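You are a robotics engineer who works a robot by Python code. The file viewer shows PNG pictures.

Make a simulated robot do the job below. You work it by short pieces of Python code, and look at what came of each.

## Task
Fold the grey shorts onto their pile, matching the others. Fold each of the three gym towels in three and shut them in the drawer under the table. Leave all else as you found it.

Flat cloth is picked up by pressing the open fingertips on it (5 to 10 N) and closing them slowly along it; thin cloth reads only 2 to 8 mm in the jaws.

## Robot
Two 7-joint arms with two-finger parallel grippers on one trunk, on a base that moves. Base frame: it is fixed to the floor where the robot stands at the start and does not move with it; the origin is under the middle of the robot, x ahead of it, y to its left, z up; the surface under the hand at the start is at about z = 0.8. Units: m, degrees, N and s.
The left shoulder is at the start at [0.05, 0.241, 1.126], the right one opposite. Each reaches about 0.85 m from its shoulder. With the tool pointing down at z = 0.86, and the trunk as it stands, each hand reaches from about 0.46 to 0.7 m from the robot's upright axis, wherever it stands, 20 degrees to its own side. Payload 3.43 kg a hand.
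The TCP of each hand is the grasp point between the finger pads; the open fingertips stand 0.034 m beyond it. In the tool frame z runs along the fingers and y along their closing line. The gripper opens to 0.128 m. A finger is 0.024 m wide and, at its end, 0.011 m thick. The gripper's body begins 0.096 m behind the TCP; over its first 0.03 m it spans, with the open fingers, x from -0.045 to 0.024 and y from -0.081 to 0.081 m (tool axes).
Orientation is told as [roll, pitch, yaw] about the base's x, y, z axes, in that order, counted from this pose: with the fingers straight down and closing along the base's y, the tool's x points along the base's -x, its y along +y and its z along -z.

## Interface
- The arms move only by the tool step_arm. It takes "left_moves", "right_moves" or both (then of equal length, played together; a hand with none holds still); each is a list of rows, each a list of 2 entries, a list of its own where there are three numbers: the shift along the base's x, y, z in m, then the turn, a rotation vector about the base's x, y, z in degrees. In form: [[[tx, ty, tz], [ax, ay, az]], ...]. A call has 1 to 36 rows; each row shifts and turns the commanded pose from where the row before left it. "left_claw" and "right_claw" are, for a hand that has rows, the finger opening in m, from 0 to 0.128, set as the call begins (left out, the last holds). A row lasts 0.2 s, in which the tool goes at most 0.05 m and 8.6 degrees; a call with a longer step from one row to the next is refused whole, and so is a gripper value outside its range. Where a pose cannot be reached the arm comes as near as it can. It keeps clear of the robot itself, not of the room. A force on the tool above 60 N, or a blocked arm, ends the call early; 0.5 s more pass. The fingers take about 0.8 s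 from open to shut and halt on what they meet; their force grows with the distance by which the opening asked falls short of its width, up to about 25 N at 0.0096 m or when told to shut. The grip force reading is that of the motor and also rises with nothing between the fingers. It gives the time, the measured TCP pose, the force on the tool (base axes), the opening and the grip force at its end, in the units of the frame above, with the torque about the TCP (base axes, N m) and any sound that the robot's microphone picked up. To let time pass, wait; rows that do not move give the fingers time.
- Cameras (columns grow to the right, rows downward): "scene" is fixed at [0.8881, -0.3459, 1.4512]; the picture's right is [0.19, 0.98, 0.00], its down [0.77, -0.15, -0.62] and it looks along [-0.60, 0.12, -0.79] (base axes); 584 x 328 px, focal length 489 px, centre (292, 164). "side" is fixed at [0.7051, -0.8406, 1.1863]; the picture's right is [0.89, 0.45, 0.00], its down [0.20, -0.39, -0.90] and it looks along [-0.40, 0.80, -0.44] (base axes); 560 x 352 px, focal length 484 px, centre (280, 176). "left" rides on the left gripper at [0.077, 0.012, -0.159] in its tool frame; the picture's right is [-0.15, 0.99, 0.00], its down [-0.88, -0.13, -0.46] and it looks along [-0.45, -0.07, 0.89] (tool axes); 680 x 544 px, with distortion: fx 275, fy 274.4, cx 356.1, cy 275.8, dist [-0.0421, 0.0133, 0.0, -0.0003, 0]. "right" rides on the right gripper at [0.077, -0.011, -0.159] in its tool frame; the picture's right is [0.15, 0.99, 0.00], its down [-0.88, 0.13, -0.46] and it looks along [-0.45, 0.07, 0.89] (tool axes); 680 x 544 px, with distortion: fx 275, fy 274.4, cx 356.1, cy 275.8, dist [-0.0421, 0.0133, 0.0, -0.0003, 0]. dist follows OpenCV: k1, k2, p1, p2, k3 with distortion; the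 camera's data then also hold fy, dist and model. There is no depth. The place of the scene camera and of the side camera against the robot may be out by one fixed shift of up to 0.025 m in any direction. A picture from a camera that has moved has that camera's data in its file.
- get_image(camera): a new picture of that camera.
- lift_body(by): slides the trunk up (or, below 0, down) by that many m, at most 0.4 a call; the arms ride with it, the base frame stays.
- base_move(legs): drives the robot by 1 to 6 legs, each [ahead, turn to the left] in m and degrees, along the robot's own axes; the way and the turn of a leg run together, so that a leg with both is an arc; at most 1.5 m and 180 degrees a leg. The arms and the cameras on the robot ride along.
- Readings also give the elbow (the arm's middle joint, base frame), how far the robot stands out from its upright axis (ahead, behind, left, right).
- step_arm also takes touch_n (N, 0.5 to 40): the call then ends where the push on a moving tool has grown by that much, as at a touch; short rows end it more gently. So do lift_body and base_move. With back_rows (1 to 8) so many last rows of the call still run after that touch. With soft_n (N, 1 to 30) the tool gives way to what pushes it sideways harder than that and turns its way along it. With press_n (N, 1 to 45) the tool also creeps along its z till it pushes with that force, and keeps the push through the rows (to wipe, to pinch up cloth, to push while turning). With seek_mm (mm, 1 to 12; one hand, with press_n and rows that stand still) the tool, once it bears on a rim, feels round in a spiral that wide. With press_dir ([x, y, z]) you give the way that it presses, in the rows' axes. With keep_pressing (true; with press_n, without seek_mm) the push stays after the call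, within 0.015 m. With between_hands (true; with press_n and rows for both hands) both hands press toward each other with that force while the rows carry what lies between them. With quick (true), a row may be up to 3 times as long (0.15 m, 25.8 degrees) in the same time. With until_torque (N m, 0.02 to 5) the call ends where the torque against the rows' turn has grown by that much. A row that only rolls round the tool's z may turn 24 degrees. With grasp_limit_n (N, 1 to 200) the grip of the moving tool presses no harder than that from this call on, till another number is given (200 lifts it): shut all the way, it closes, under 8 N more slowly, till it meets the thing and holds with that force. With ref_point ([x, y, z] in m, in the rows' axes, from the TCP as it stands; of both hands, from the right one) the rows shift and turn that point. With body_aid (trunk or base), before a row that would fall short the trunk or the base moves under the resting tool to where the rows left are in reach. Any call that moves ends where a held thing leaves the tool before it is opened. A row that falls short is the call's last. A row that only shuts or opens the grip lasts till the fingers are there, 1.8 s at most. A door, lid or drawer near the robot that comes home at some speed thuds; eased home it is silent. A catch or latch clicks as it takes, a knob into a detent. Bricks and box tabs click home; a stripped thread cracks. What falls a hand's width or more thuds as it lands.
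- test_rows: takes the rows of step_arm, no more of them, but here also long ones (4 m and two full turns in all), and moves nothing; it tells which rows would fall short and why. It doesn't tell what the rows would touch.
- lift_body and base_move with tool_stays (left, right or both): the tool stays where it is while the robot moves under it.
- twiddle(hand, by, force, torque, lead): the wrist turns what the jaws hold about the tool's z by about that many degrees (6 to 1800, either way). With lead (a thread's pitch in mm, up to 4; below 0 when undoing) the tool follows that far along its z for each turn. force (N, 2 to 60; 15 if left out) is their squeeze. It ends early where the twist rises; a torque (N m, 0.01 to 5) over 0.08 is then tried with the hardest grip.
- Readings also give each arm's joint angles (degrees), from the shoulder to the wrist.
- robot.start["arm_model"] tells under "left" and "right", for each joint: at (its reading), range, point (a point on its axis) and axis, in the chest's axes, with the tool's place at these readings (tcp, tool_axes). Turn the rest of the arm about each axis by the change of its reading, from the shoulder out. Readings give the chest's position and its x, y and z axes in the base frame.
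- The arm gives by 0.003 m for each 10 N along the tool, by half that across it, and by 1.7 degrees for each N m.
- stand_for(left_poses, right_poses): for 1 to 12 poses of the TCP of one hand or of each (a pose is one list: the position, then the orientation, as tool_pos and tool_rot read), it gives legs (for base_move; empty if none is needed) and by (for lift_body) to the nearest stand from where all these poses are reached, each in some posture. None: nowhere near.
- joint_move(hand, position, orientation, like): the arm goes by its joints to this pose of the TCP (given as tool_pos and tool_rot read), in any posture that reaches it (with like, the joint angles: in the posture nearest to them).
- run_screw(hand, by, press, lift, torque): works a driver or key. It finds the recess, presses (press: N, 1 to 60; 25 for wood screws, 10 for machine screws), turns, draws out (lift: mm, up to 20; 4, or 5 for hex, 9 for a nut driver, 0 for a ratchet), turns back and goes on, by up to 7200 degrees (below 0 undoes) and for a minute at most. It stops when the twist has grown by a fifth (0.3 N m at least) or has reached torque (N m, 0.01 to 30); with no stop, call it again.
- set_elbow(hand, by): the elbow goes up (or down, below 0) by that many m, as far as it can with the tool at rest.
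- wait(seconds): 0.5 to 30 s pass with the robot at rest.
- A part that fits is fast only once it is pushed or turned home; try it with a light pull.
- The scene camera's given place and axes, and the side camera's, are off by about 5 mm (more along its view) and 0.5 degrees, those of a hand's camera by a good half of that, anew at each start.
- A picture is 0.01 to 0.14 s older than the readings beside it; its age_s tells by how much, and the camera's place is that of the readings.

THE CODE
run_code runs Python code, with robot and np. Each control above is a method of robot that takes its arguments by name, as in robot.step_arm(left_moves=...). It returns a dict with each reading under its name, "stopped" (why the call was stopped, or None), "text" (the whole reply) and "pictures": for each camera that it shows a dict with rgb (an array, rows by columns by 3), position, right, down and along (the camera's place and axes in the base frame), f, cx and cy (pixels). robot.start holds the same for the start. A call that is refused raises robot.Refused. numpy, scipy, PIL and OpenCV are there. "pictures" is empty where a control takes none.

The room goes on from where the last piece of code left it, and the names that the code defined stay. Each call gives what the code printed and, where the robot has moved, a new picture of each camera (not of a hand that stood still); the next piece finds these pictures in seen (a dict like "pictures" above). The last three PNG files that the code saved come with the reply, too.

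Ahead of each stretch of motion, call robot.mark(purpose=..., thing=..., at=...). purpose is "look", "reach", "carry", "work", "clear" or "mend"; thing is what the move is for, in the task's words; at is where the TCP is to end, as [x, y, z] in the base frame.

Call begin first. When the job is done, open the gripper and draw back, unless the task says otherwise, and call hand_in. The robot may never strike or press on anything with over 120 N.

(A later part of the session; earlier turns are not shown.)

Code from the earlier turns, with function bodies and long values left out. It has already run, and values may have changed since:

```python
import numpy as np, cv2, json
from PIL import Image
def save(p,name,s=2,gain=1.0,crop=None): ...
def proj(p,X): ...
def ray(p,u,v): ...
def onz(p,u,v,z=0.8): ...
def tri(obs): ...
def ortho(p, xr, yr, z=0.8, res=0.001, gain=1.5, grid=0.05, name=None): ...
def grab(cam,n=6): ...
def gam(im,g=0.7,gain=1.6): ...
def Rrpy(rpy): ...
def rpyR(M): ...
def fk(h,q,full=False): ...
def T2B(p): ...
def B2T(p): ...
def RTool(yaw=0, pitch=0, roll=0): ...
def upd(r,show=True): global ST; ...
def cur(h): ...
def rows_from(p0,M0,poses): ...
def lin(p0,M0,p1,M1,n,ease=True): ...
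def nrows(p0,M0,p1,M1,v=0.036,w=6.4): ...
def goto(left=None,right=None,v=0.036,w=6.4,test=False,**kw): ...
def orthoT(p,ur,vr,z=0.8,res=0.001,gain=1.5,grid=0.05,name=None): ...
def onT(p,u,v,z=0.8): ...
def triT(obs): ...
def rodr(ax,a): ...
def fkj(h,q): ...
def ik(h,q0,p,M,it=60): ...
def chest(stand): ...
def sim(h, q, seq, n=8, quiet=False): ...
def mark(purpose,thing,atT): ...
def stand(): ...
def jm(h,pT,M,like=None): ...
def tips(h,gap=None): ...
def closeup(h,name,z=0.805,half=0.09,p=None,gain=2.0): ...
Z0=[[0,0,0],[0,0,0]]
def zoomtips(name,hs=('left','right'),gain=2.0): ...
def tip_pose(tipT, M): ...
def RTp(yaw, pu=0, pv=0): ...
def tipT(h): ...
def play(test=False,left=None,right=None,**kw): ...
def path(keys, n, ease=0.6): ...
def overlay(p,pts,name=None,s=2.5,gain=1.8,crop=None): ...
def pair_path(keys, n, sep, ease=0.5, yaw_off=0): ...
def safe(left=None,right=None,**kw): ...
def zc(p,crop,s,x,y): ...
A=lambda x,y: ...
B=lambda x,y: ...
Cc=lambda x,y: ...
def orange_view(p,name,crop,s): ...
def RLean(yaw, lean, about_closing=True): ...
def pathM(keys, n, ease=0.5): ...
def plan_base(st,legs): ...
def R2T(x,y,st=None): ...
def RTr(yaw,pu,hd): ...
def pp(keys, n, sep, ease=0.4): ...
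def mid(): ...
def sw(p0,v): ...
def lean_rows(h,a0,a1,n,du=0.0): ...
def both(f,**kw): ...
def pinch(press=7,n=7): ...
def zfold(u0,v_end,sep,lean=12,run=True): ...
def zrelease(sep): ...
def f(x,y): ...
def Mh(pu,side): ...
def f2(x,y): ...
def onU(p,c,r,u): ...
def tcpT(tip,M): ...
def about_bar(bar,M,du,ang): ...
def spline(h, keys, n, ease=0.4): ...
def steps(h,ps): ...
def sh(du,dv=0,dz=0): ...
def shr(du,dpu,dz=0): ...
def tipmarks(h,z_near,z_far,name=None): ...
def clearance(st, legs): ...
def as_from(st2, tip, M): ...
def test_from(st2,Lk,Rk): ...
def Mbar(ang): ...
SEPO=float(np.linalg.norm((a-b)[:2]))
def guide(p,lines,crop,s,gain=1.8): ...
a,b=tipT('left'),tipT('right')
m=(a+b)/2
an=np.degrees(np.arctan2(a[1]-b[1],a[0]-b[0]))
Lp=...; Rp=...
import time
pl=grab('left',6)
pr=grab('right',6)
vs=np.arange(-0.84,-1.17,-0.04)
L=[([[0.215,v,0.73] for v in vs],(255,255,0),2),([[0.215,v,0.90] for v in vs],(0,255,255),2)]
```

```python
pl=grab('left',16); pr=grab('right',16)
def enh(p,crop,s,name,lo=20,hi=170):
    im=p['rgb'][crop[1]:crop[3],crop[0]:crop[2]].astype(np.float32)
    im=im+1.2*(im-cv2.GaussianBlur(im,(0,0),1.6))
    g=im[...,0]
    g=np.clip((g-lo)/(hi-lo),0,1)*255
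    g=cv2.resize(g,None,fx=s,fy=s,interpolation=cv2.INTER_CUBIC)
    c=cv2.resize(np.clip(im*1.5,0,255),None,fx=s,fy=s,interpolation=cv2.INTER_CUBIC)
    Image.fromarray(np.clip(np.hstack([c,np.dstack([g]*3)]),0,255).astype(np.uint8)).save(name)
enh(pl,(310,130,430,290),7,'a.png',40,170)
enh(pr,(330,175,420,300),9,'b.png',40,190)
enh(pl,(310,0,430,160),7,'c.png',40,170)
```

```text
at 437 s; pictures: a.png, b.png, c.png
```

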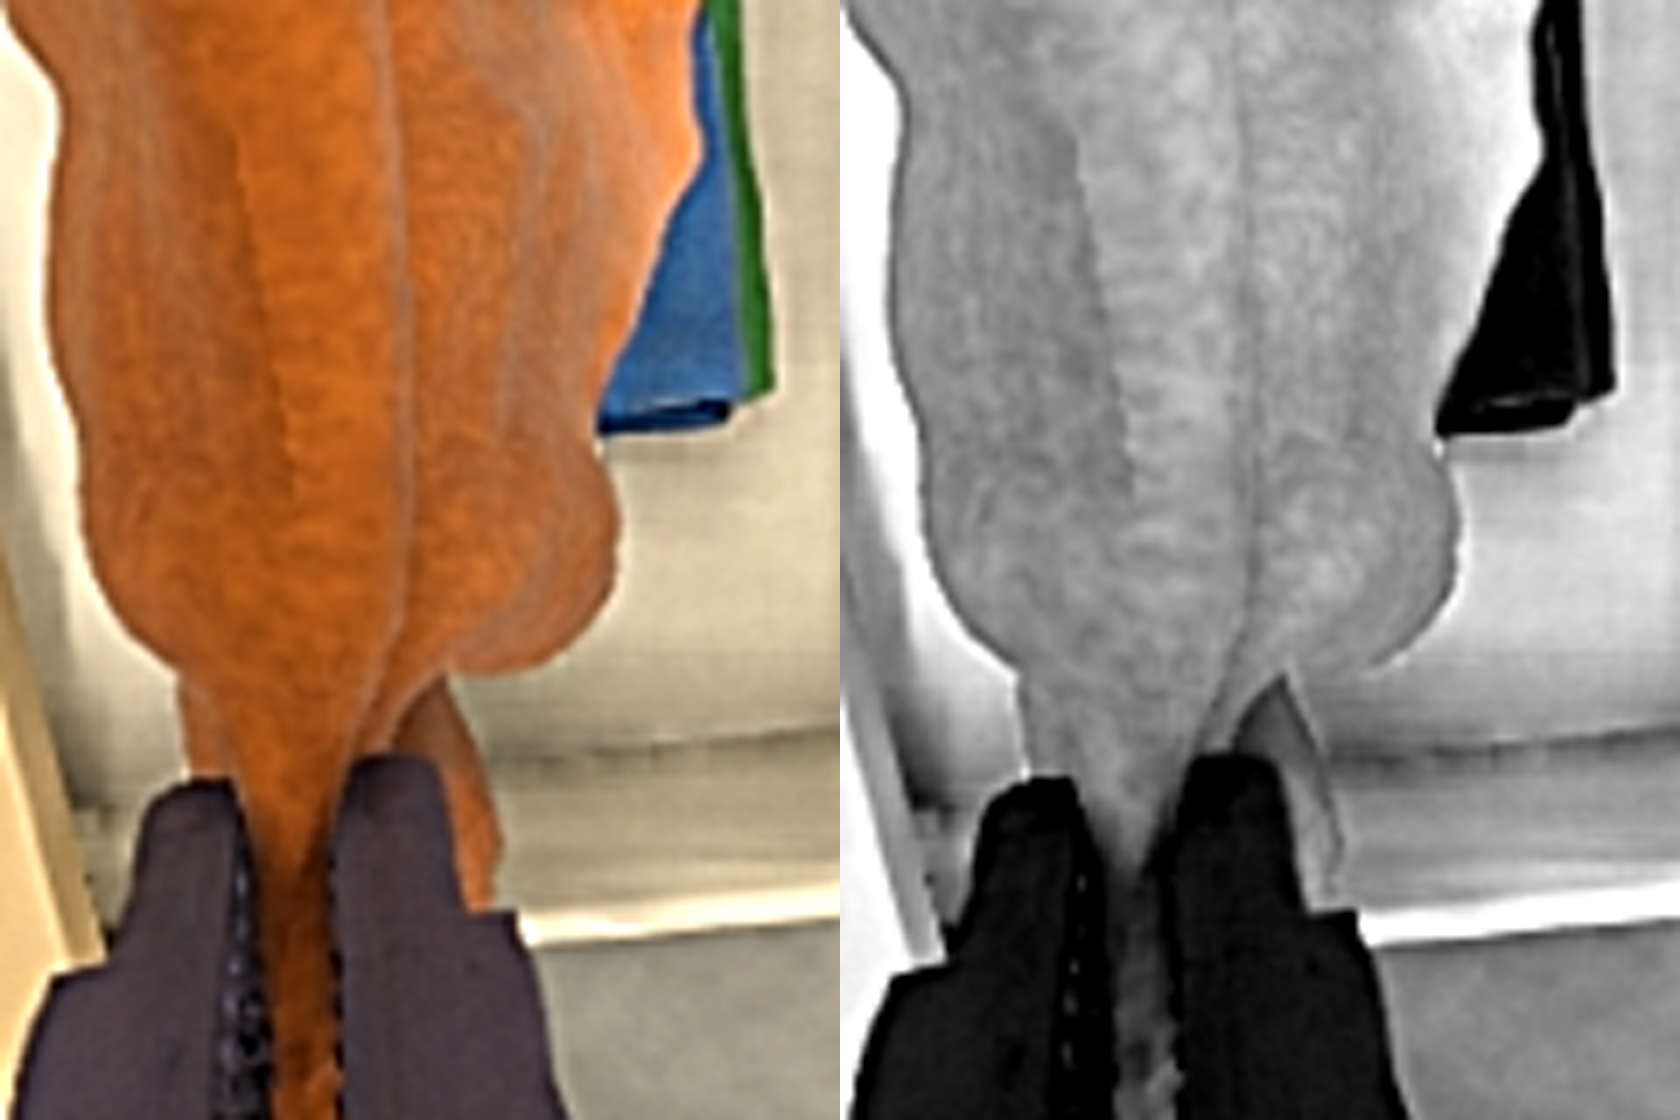

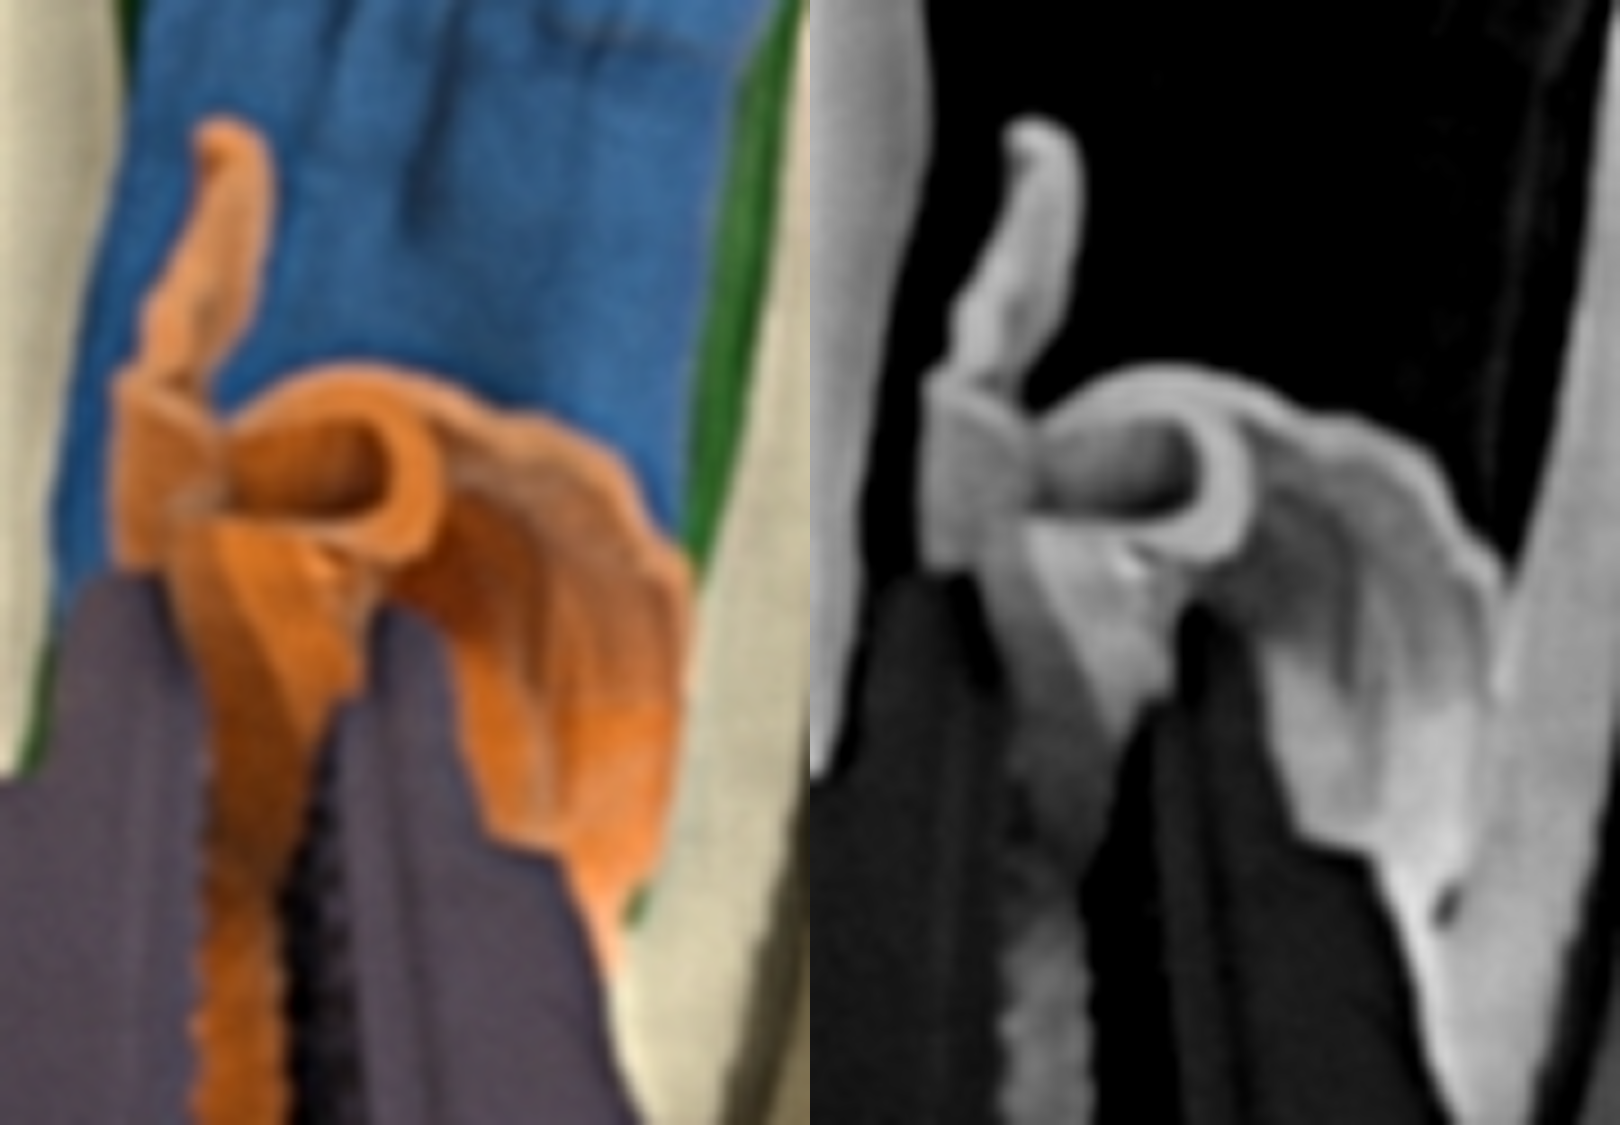

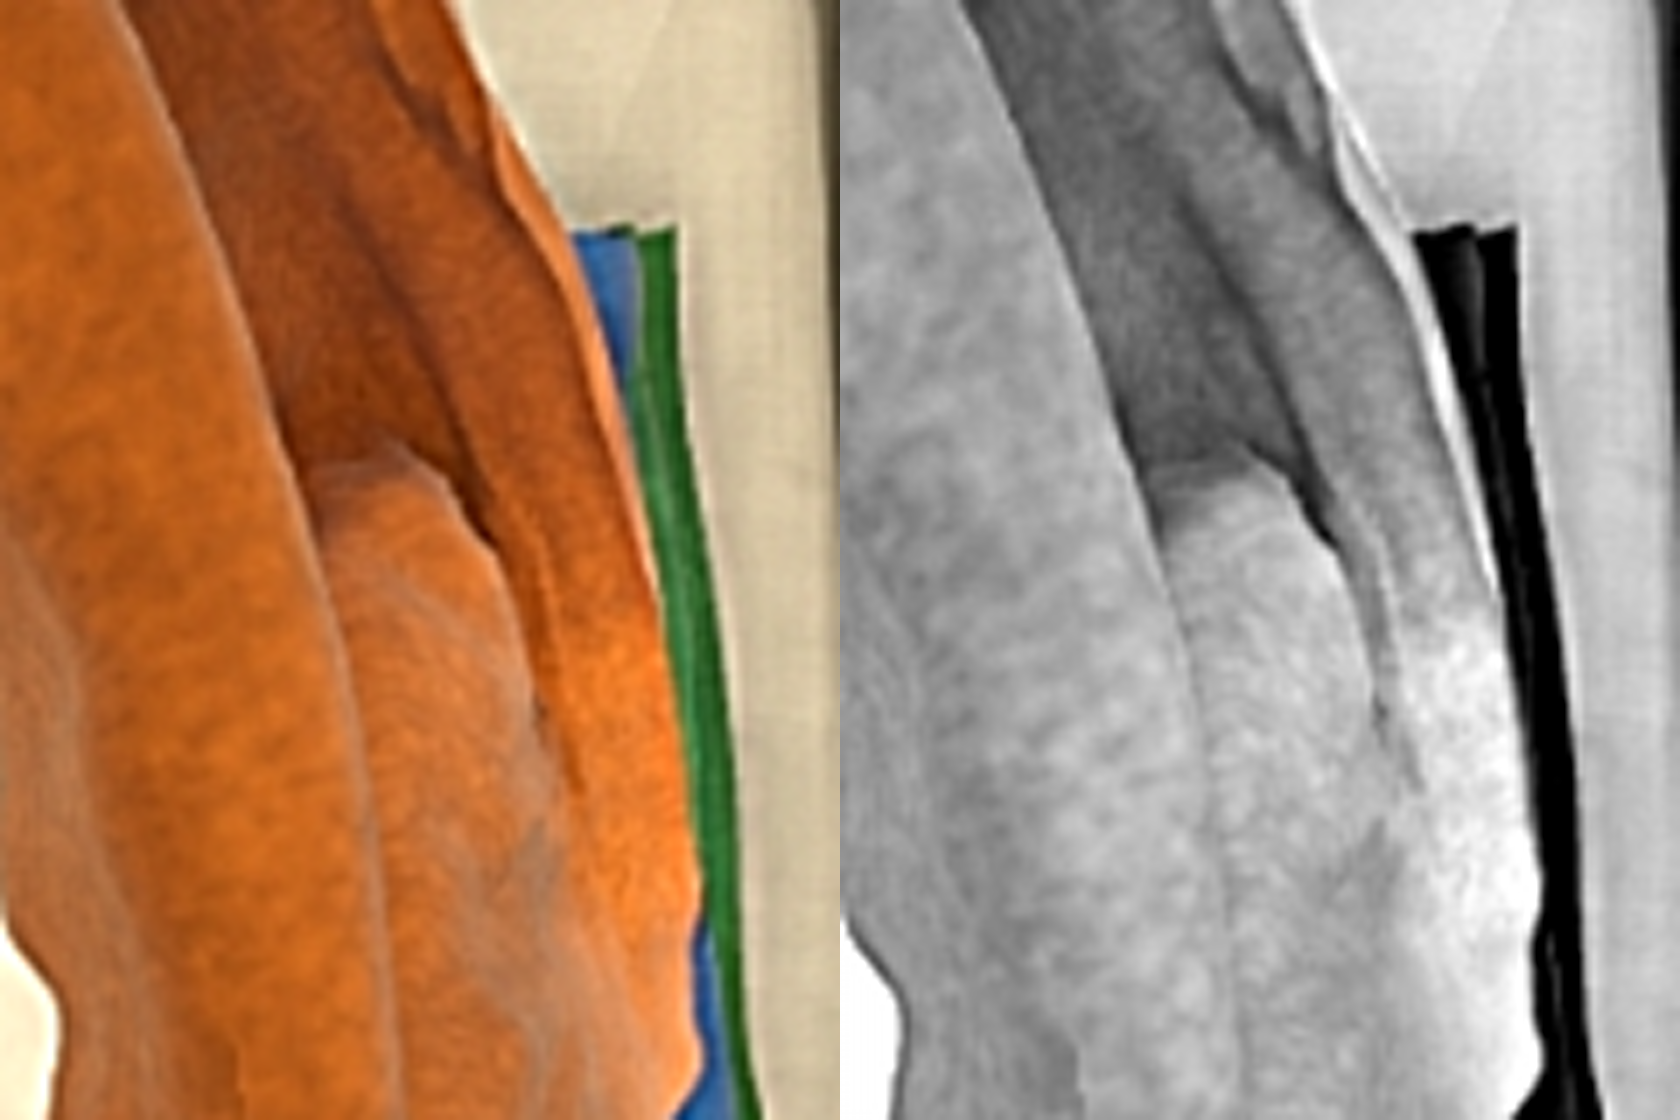

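```python
mark('mend','orange towel',[0.53,-0.55,1.175])
a,b=tipT('left'),tipT('right'); m=(a+b)/2; an=np.degrees(np.arctan2(a[1]-b[1],a[0]-b[0]))
Lp,Rp=pair_path([(0,m[0],m[1],m[2],an,10,0),(1,0.205,-0.965,1.145,90.7,20,0)],7,SEPO+0.002,0.5,yaw_off=-2)
print(steps('left',Lp),steps('right',Rp))
legs=[[0,76],[0.315,0],[0.35,-76.8]]
print(clearance(stand(),legs))
r=safe(left=Lp,right=Rp)
if r is not None and r['stopped'] is None:
    upd(robot.base_move(legs=legs))
print(stand(),tipT('left'),tipT('right'))
```

```text
(np.float64(0.019), np.float64(1.8)) (np.float64(0.019), np.float64(1.8))
[([-0.303, -0.97, 76.76], np.float64(0.113)), ([-0.231, -0.663, 76.76], np.float64(0.139)), ([0.023, -0.462, -0.04], np.float64(0.096))]
t=438.8 stopped=None
 left: T[ 0.1922 -0.8748  1.1767] rot[-20.1  -0.7  88.7] F[ 0.  -0.1 -2.7] gap 0.0084 gf 13.7 q[108.7, 26.5, -81.6, 97.5, -90.2, 97.7, -21.4]
 right: T[ 0.1945 -1.0546  1.1765] rot[-20.   -0.8  88.8] F[ 1.1 -1.   0. ] gap 0.008 gf 15.1 q[104.6, 26.7, -76.4, 97.9, 86.7, -101.6, -17.5]
 base T[-0.303 -0.97 ] hd 0.8 chest z 1.2253 out [0.53, 0.28, 0.42, 0.43] 
 left joints allow a turn about the tool's z of: [150.0, -190.0] | right joints allow a turn about the tool's z of: [190.0, -150.0] | stops so far: 1
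t=447.9 stopped=None
 left: T[ 0.5249 -0.3714  1.1764] rot[-20.1  -0.5  87.8] F[-0.5  1.7 -1.5] gap 0.0084 gf 13.6 q[108.6, 26.6, -81.6, 97.4, -90.2, 97.6, -21.6]
 right: T[ 0.5244 -0.5515  1.1768] rot[-20.1  -0.3  88. ] F[ 0.7 -0.5 -0.8] gap 0.008 gf 14.8 q[104.7, 26.4, -76.5, 97.8, 86.5, -102.0, -17.5]
 base T[ 0.027 -0.46 ] hd 0.1 chest z 1.2253 out [0.53, 0.28, 0.42, 0.43] 
 stops so far: 1 | cut short: leg 3
(np.float64(0.027327155847491312), np.float64(-0.4601211542118956), 0.0600000000000005, 1.2253) [ 0.5366345  -0.371593    1.14447201] [ 0.53609232 -0.5517432   1.14487123]
at 448 s; pictures: scene, right, left, side
```

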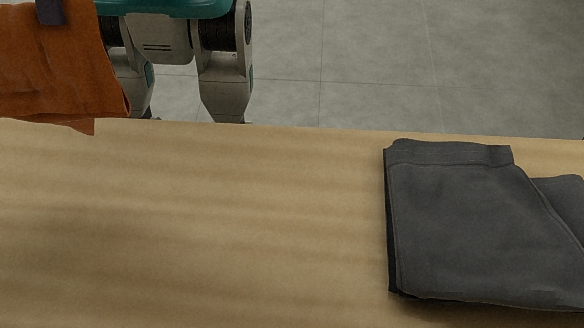

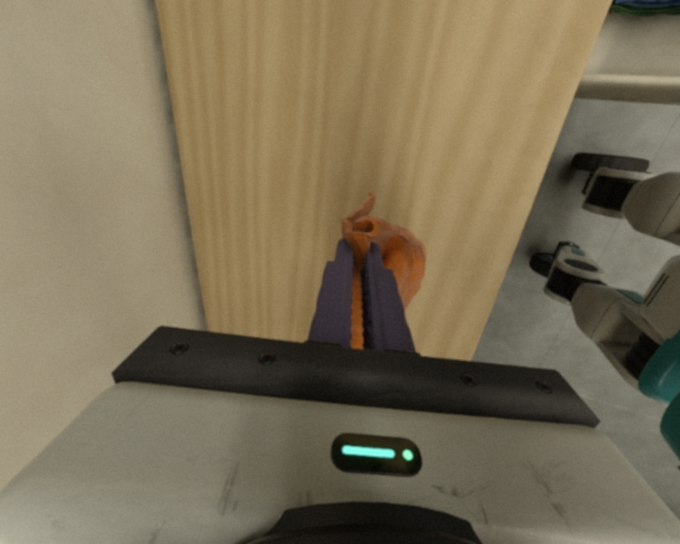

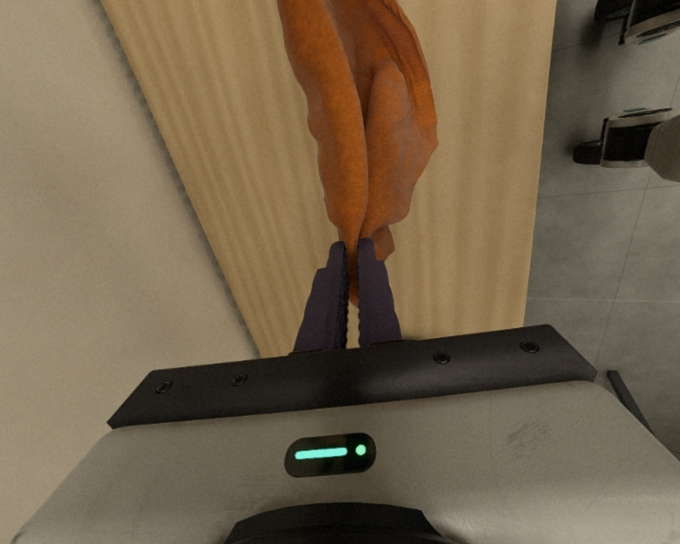

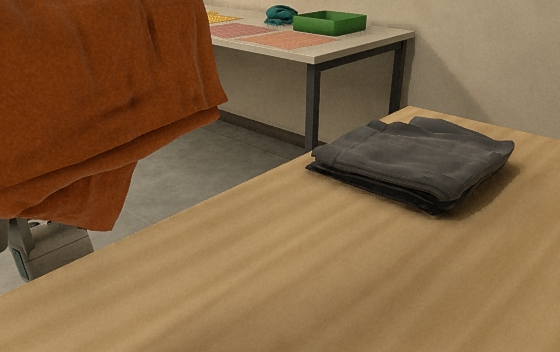

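```python
pd=grab('side',8); ps=grab('scene',8); pl=grab('left',8); pr=grab('right',8)
save(pd,'a.png',4,1.7,crop=(0,0,280,260))
save(ps,'b.png',5,1.7,crop=(0,0,200,160))
save(pl,'c.png',4,1.8,crop=(260,0,470,300))
print(triT([(pd,113,230),(ps,94,135)]))
print(triT([(pd,228,100),(ps,129,112)]))
for nm,p,c in (('side',pd,(113,230)),('side',pd,(136,162)),('side',pd,(219,119)),('side',pd,(0,217))): print(nm,c,onU(p,*c,0.50),onU(p,*c,0.53))
```

```text
(array([ 0.4888, -0.4281,  0.9158]), [array([2.8, 2.7]), array([-0.9, -2.6])])
(array([ 0.5589, -0.3234,  1.0438]), [array([3.2, 3.6]), array([-1.4, -3.8])])
side (113, 230) [ 0.5    -0.4361  0.9275] [ 0.53   -0.4511  0.9471]
side (136, 162) [ 0.5    -0.4002  0.9896] [ 0.53   -0.4179  1.0045]
side (219, 119) [ 0.5    -0.289   1.0054] [ 0.53   -0.3151  1.0191]
side (0, 217) [ 0.5    -0.5295  0.9841] [ 0.53   -0.5374  0.9994]
at 449 s; pictures: a.png, b.png, c.png
```

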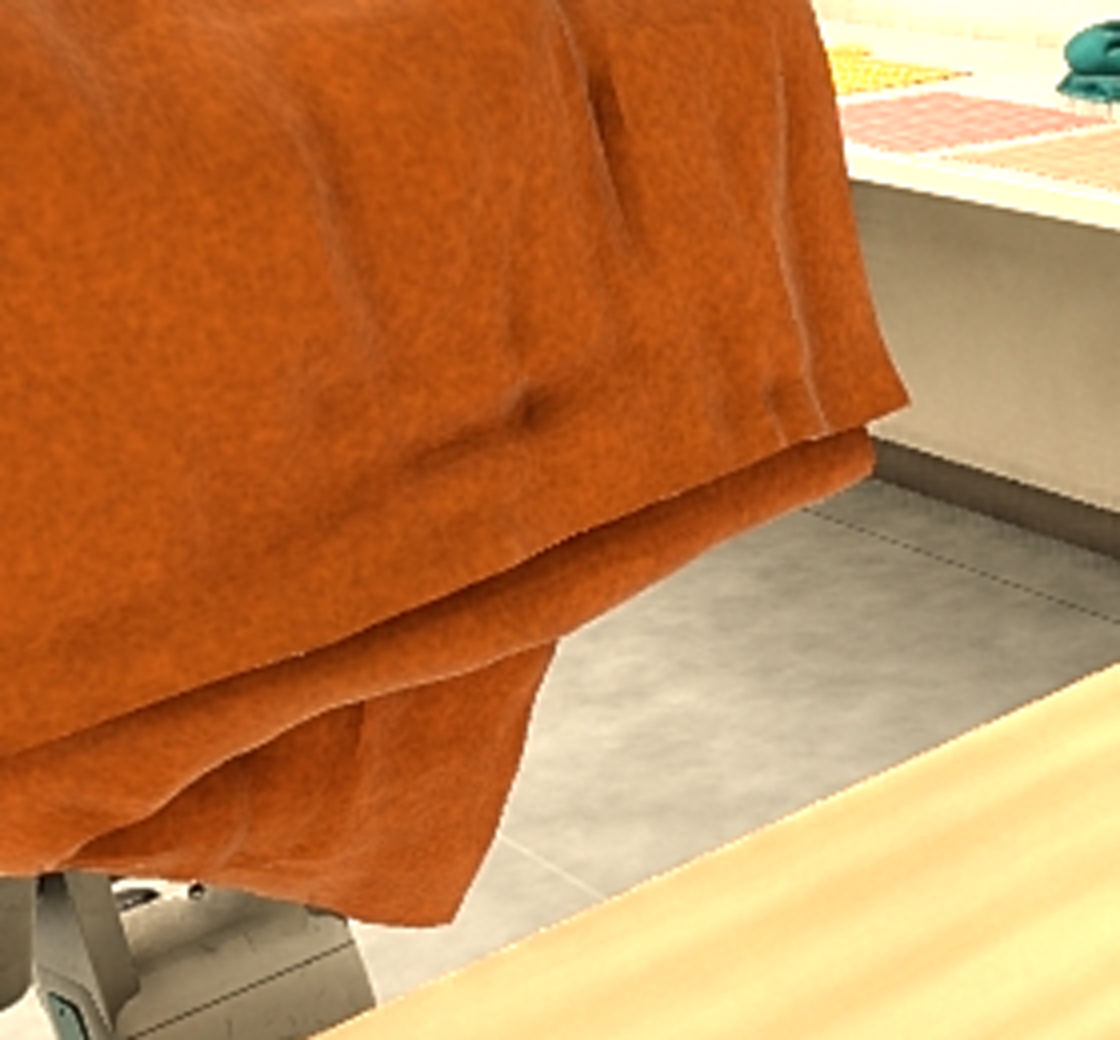

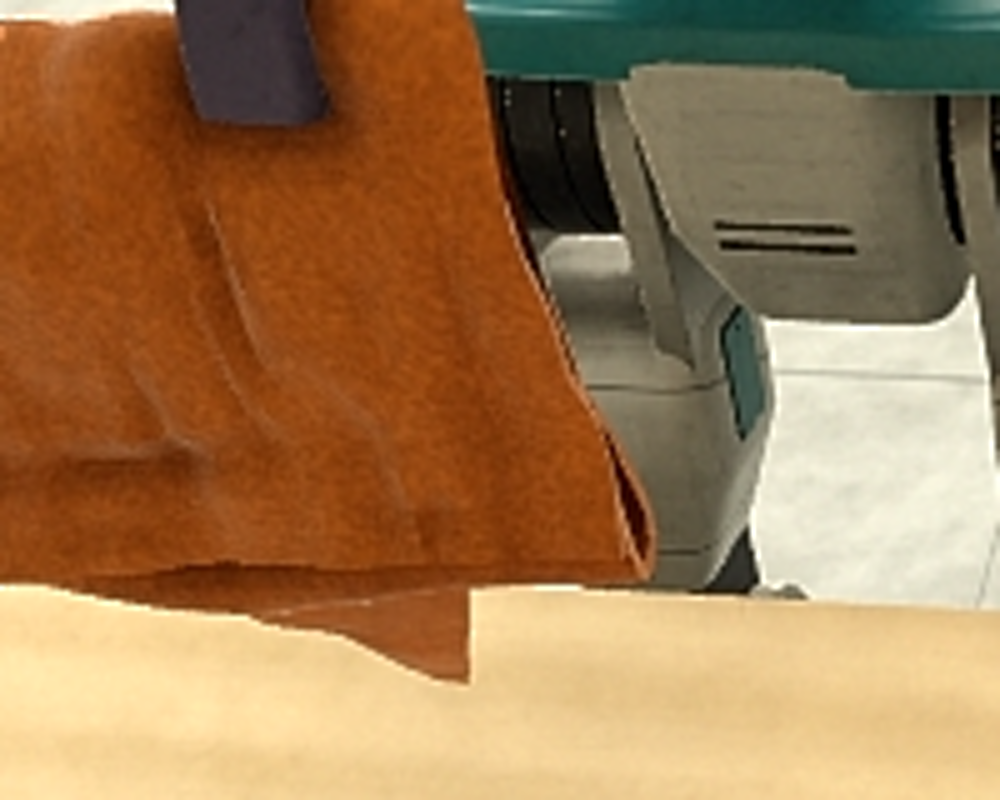

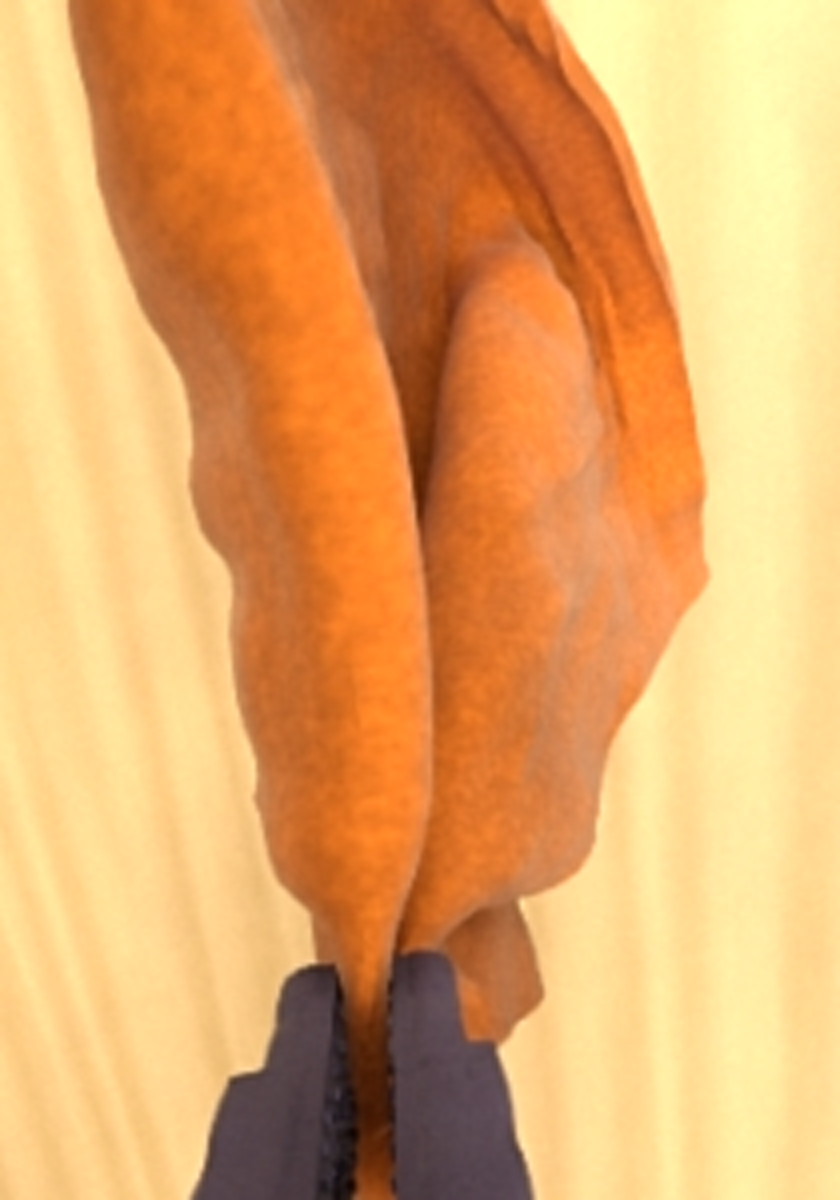

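```python
mark('mend','orange towel',[0.597,-0.55,0.855])
a,b=tipT('left'),tipT('right'); m=(a+b)/2; vm=-0.455
keys=[(0,m[0],m[1],m[2],89.8,20,0),(0.2,0.445,vm,1.095,90,11,0),(0.36,0.407,vm,1.03,90,4,0),(0.48,0.427,vm,0.985,90,2,0),(0.6,0.458,vm,0.94,90,0,0),(0.73,0.502,vm,0.895,90,0,0),(0.87,0.552,vm,0.85,90,0,0),(1,0.597,vm,0.822,90,0,0)]
Lp,Rp=pair_path(keys,24,SEPO+0.002,0.3,yaw_off=-1.5)
print(steps('left',Lp),steps('right',Rp))
safe(left=Lp,right=Rp)
print(tipT('left'),tipT('right'))
```

```text
(np.float64(0.023), np.float64(2.2)) (np.float64(0.023), np.float64(2.2))
t=454.7 stopped=None
 left: T[ 0.5972 -0.3653  0.8568] rot[-0.   0.1 88.3] F[-2.2 -0.2 -0.6] gap 0.0084 gf 13.2 q[77.5, 12.3, -93.8, 56.4, -96.7, 77.9, -46.5]
 right: T[ 0.5973 -0.5444  0.8562] rot[ 0.2  0.2 88.6] F[-0.4 -0.4 -0.5] gap 0.0078 gf 14.8 q[76.2, 10.9, -91.3, 55.1, 81.0, -79.3, -43.2]
 base T[ 0.027 -0.46 ] hd 0.1 chest z 1.2258 out [0.64, 0.28, 0.35, 0.34] 
 left joints allow a turn about the tool's z of: [120.0, -220.0] | right joints allow a turn about the tool's z of: [220.0, -130.0] | stops so far: 1
[ 0.59717484 -0.36537093  0.82280005] [ 0.59718274 -0.544504    0.82220041]
at 455 s; pictures: scene, right, left, side
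```

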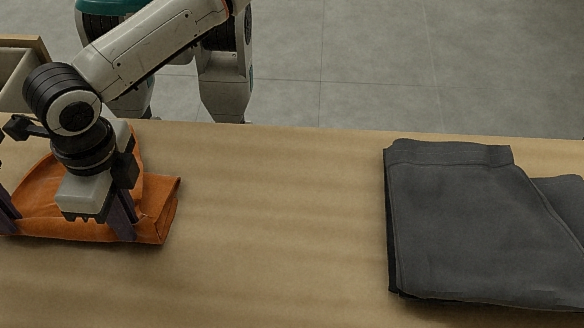

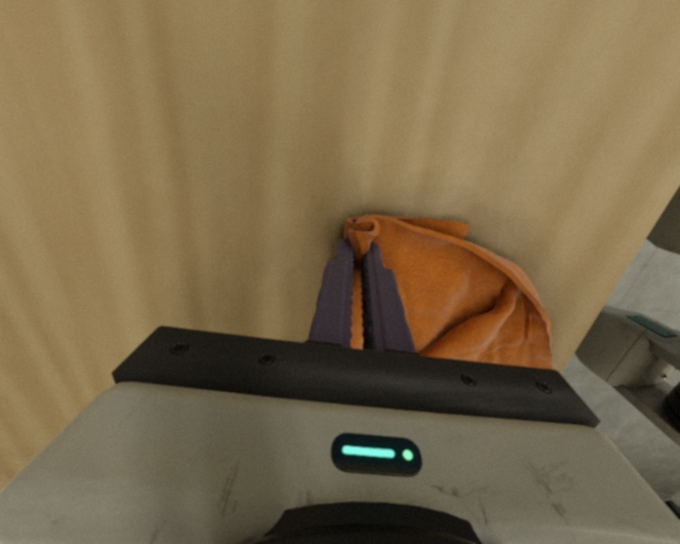

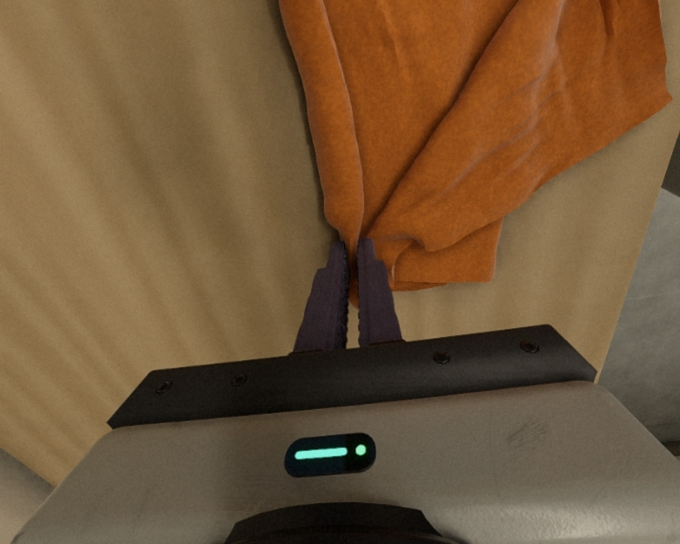

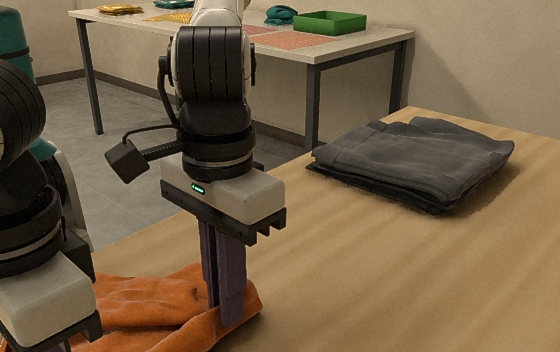

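```python
pl=grab('left',8); pr=grab('right',8)
a=orthoT(pl,(0.32,0.66),(-0.64,-0.28),0.808,0.0005,1.6,0.02)
b=orthoT(pr,(0.32,0.66),(-0.64,-0.28),0.808,0.0005,1.6,0.02)
Image.fromarray(np.hstack([a,b])).save('a.png')
save(pl,'b.png',3,1.7,crop=(270,0,680,320))
save(pr,'c.png',5,1.7,crop=(320,190,580,380))
```

```text
at 455 s; pictures: a.png, b.png, c.png
```

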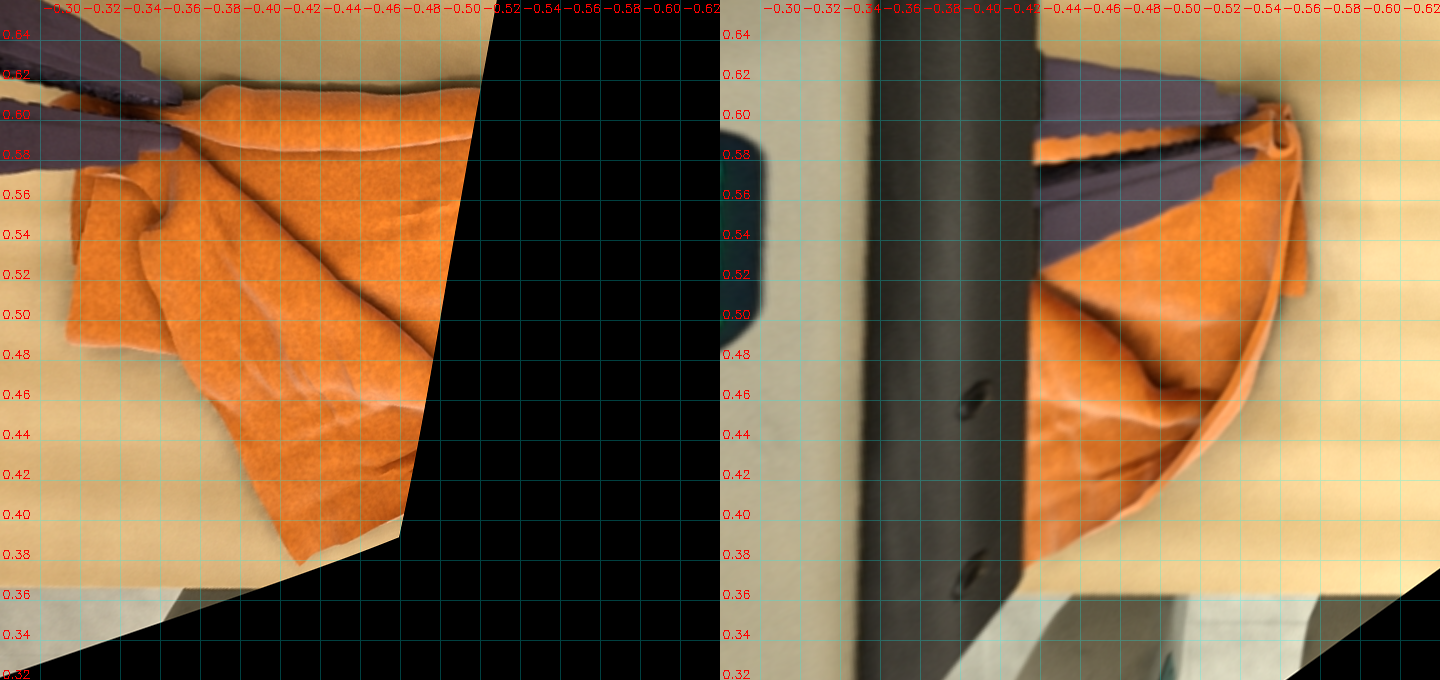

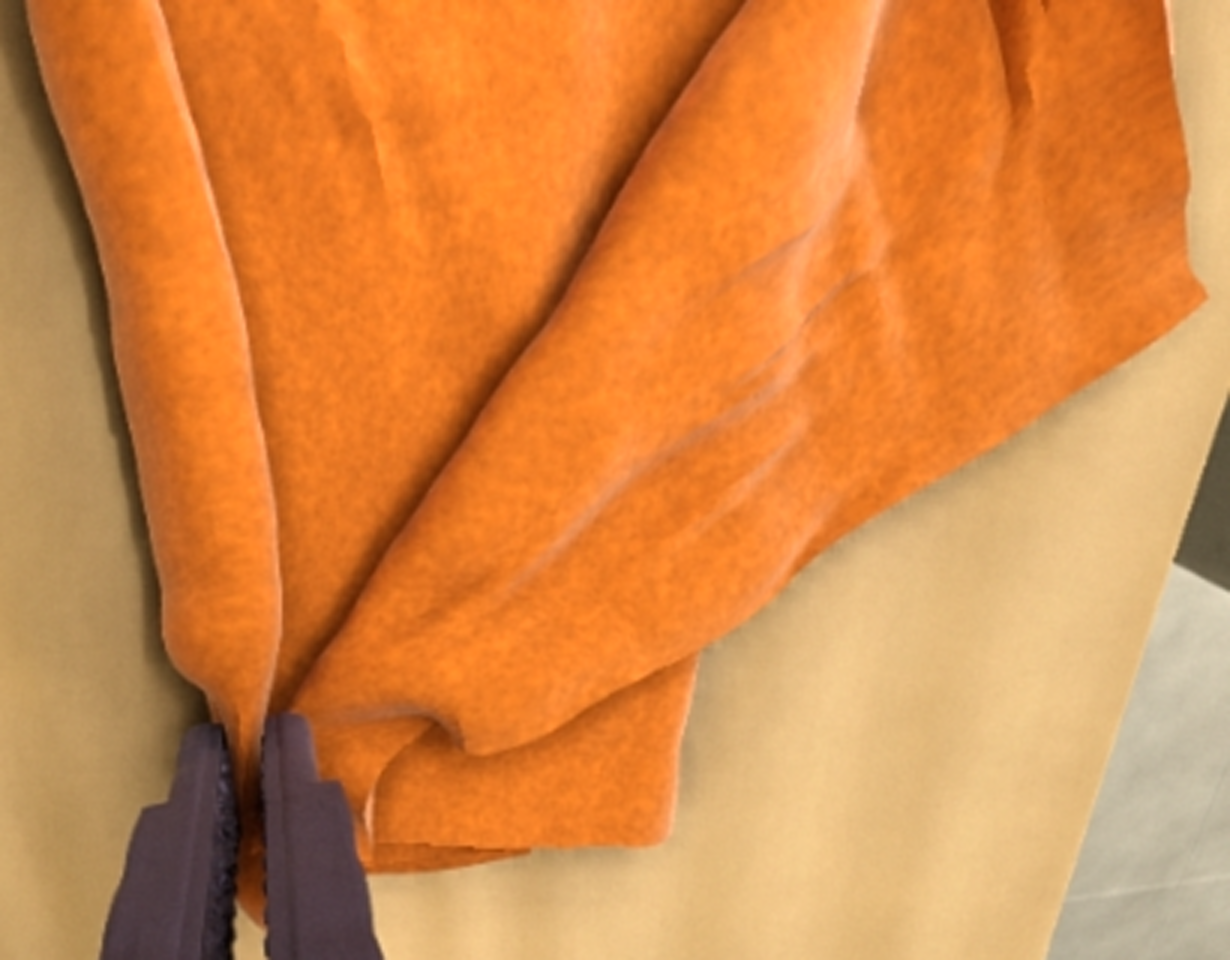

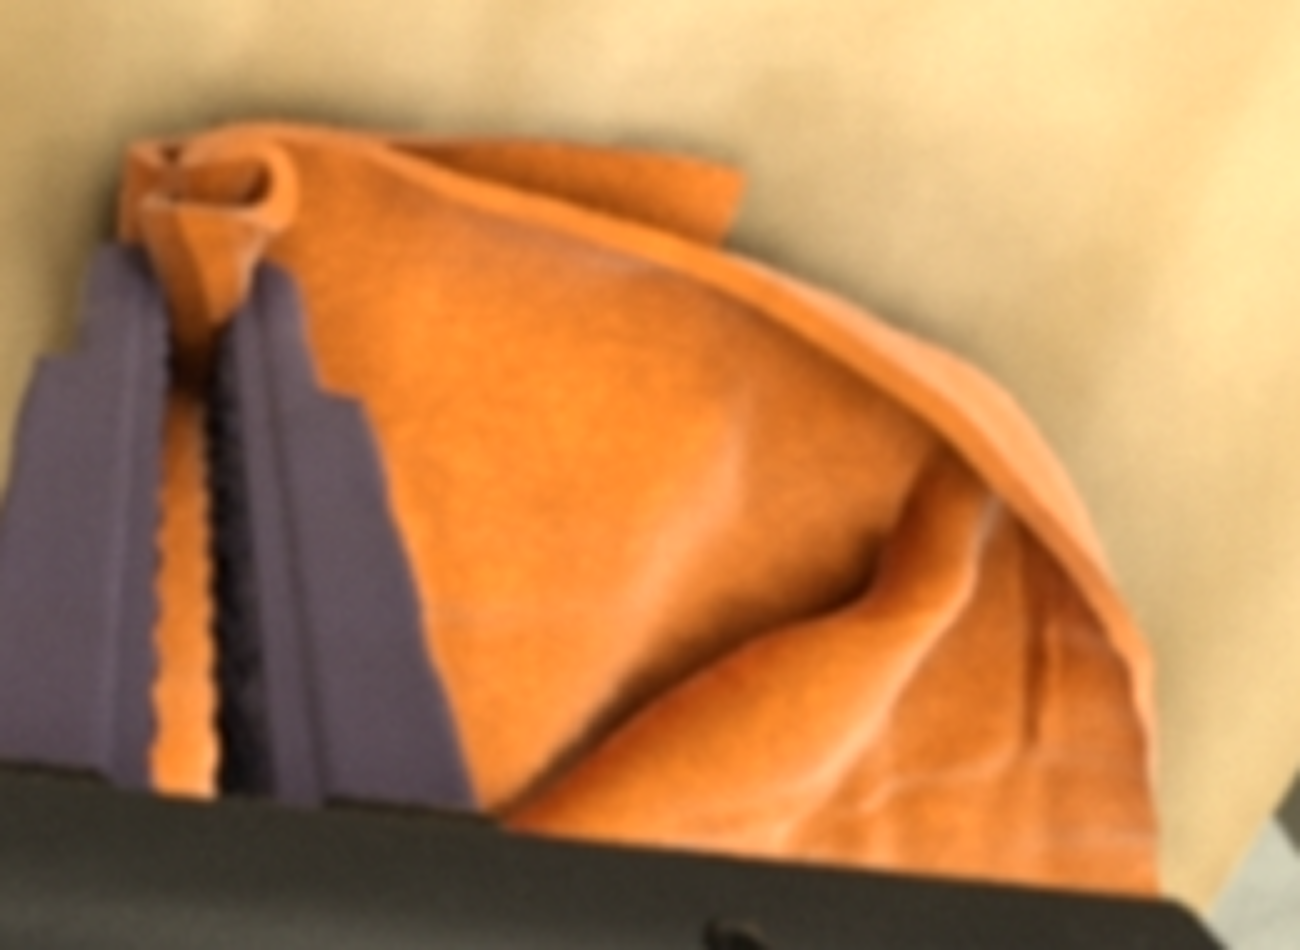

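```python
rw=[Z0,sh(0.003),sh(0.004),sh(0.004,0,0.003),sh(0.002,0,0.012)]
upd(robot.step_arm(left_moves=rw,right_moves=rw,left_claw=0.04,right_claw=0.04,grasp_limit_n=200))
Mk=RTp(80,0,0)
mark('mend','orange towel, loose corner',[0.40,-0.436,0.84])
Lp=spline('left',[(0.35,[0.61,-0.362,0.875],RTp(89,0,0)),(1,[0.60,-0.325,0.895],RTp(90,0,0))],10)
Rp=spline('right',[(0.3,[0.595,-0.542,0.885],RTp(88,0,0)),(1,[0.41,-0.445,0.875],Mk)],10)
print(steps('left',Lp),steps('right',Rp))
safe(left=Lp,right=Rp,right_claw=0.028)
pl=grab('left',6); pr=grab('right',6); ps=grab('scene',6)
a=orthoT(pl,(0.32,0.68),(-0.64,-0.28),0.805,0.0005,1.6,0.02)
b=orthoT(pr,(0.32,0.68),(-0.64,-0.28),0.805,0.0005,1.6,0.02)
Image.fromarray(np.hstack([a,b])).save('a.png')
```

```text
t=460.9 stopped=None
 left: T[ 0.6097 -0.3652  0.8714] rot[-0.   0.1 88.3] F[-1.5  2.  -0.3] gap 0.0403 gf 0.0 q[78.8, 10.6, -93.0, 52.6, -95.7, 79.2, -49.0]
 right: T[ 0.61   -0.5447  0.8715] rot[ 0.1  0.1 88.5] F[ 1.1  0.5 -0.4] gap 0.0397 gf 0.0 q[77.5, 9.3, -90.2, 51.2, 81.7, -80.8, -45.8]
 base T[ 0.027 -0.46 ] hd 0.1 chest z 1.2258 out [0.65, 0.28, 0.34, 0.33] 
 left joints allow a turn about the tool's z of: [120.0, -220.0] | right joints allow a turn about the tool's z of: [220.0, -120.0] | stops so far: 1
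(np.float64(0.011), np.float64(0.2)) (np.float64(0.04), np.float64(1.5))
t=463.4 stopped=None
 left: T[ 0.6009 -0.3249  0.9291] rot[-0.2  0.1 90.4] F[-1.3  0.7  0.3] gap 0.0403 gf 0.0 q[84.0, 20.3, -91.2, 64.8, -93.8, 84.4, -45.0]
 right: T[ 0.4101 -0.4452  0.9086] rot[-0.2  0.  79.9] F[ 1.7 -1.5  0.3] gap 0.0277 gf 0.1 q[78.4, 11.8, -92.3, 99.2, 77.9, -87.3, 8.1]
 base T[ 0.028 -0.46 ] hd 0.1 chest z 1.2256 out [0.64, 0.28, 0.39, 0.33] 
 left joints allow a turn about the tool's z of: [120.0, -220.0] | right joints allow a turn about the tool's z of: [170.0, -180.0] | stops so far: 1
at 463 s; pictures: scene, right, left, side, a.png
```

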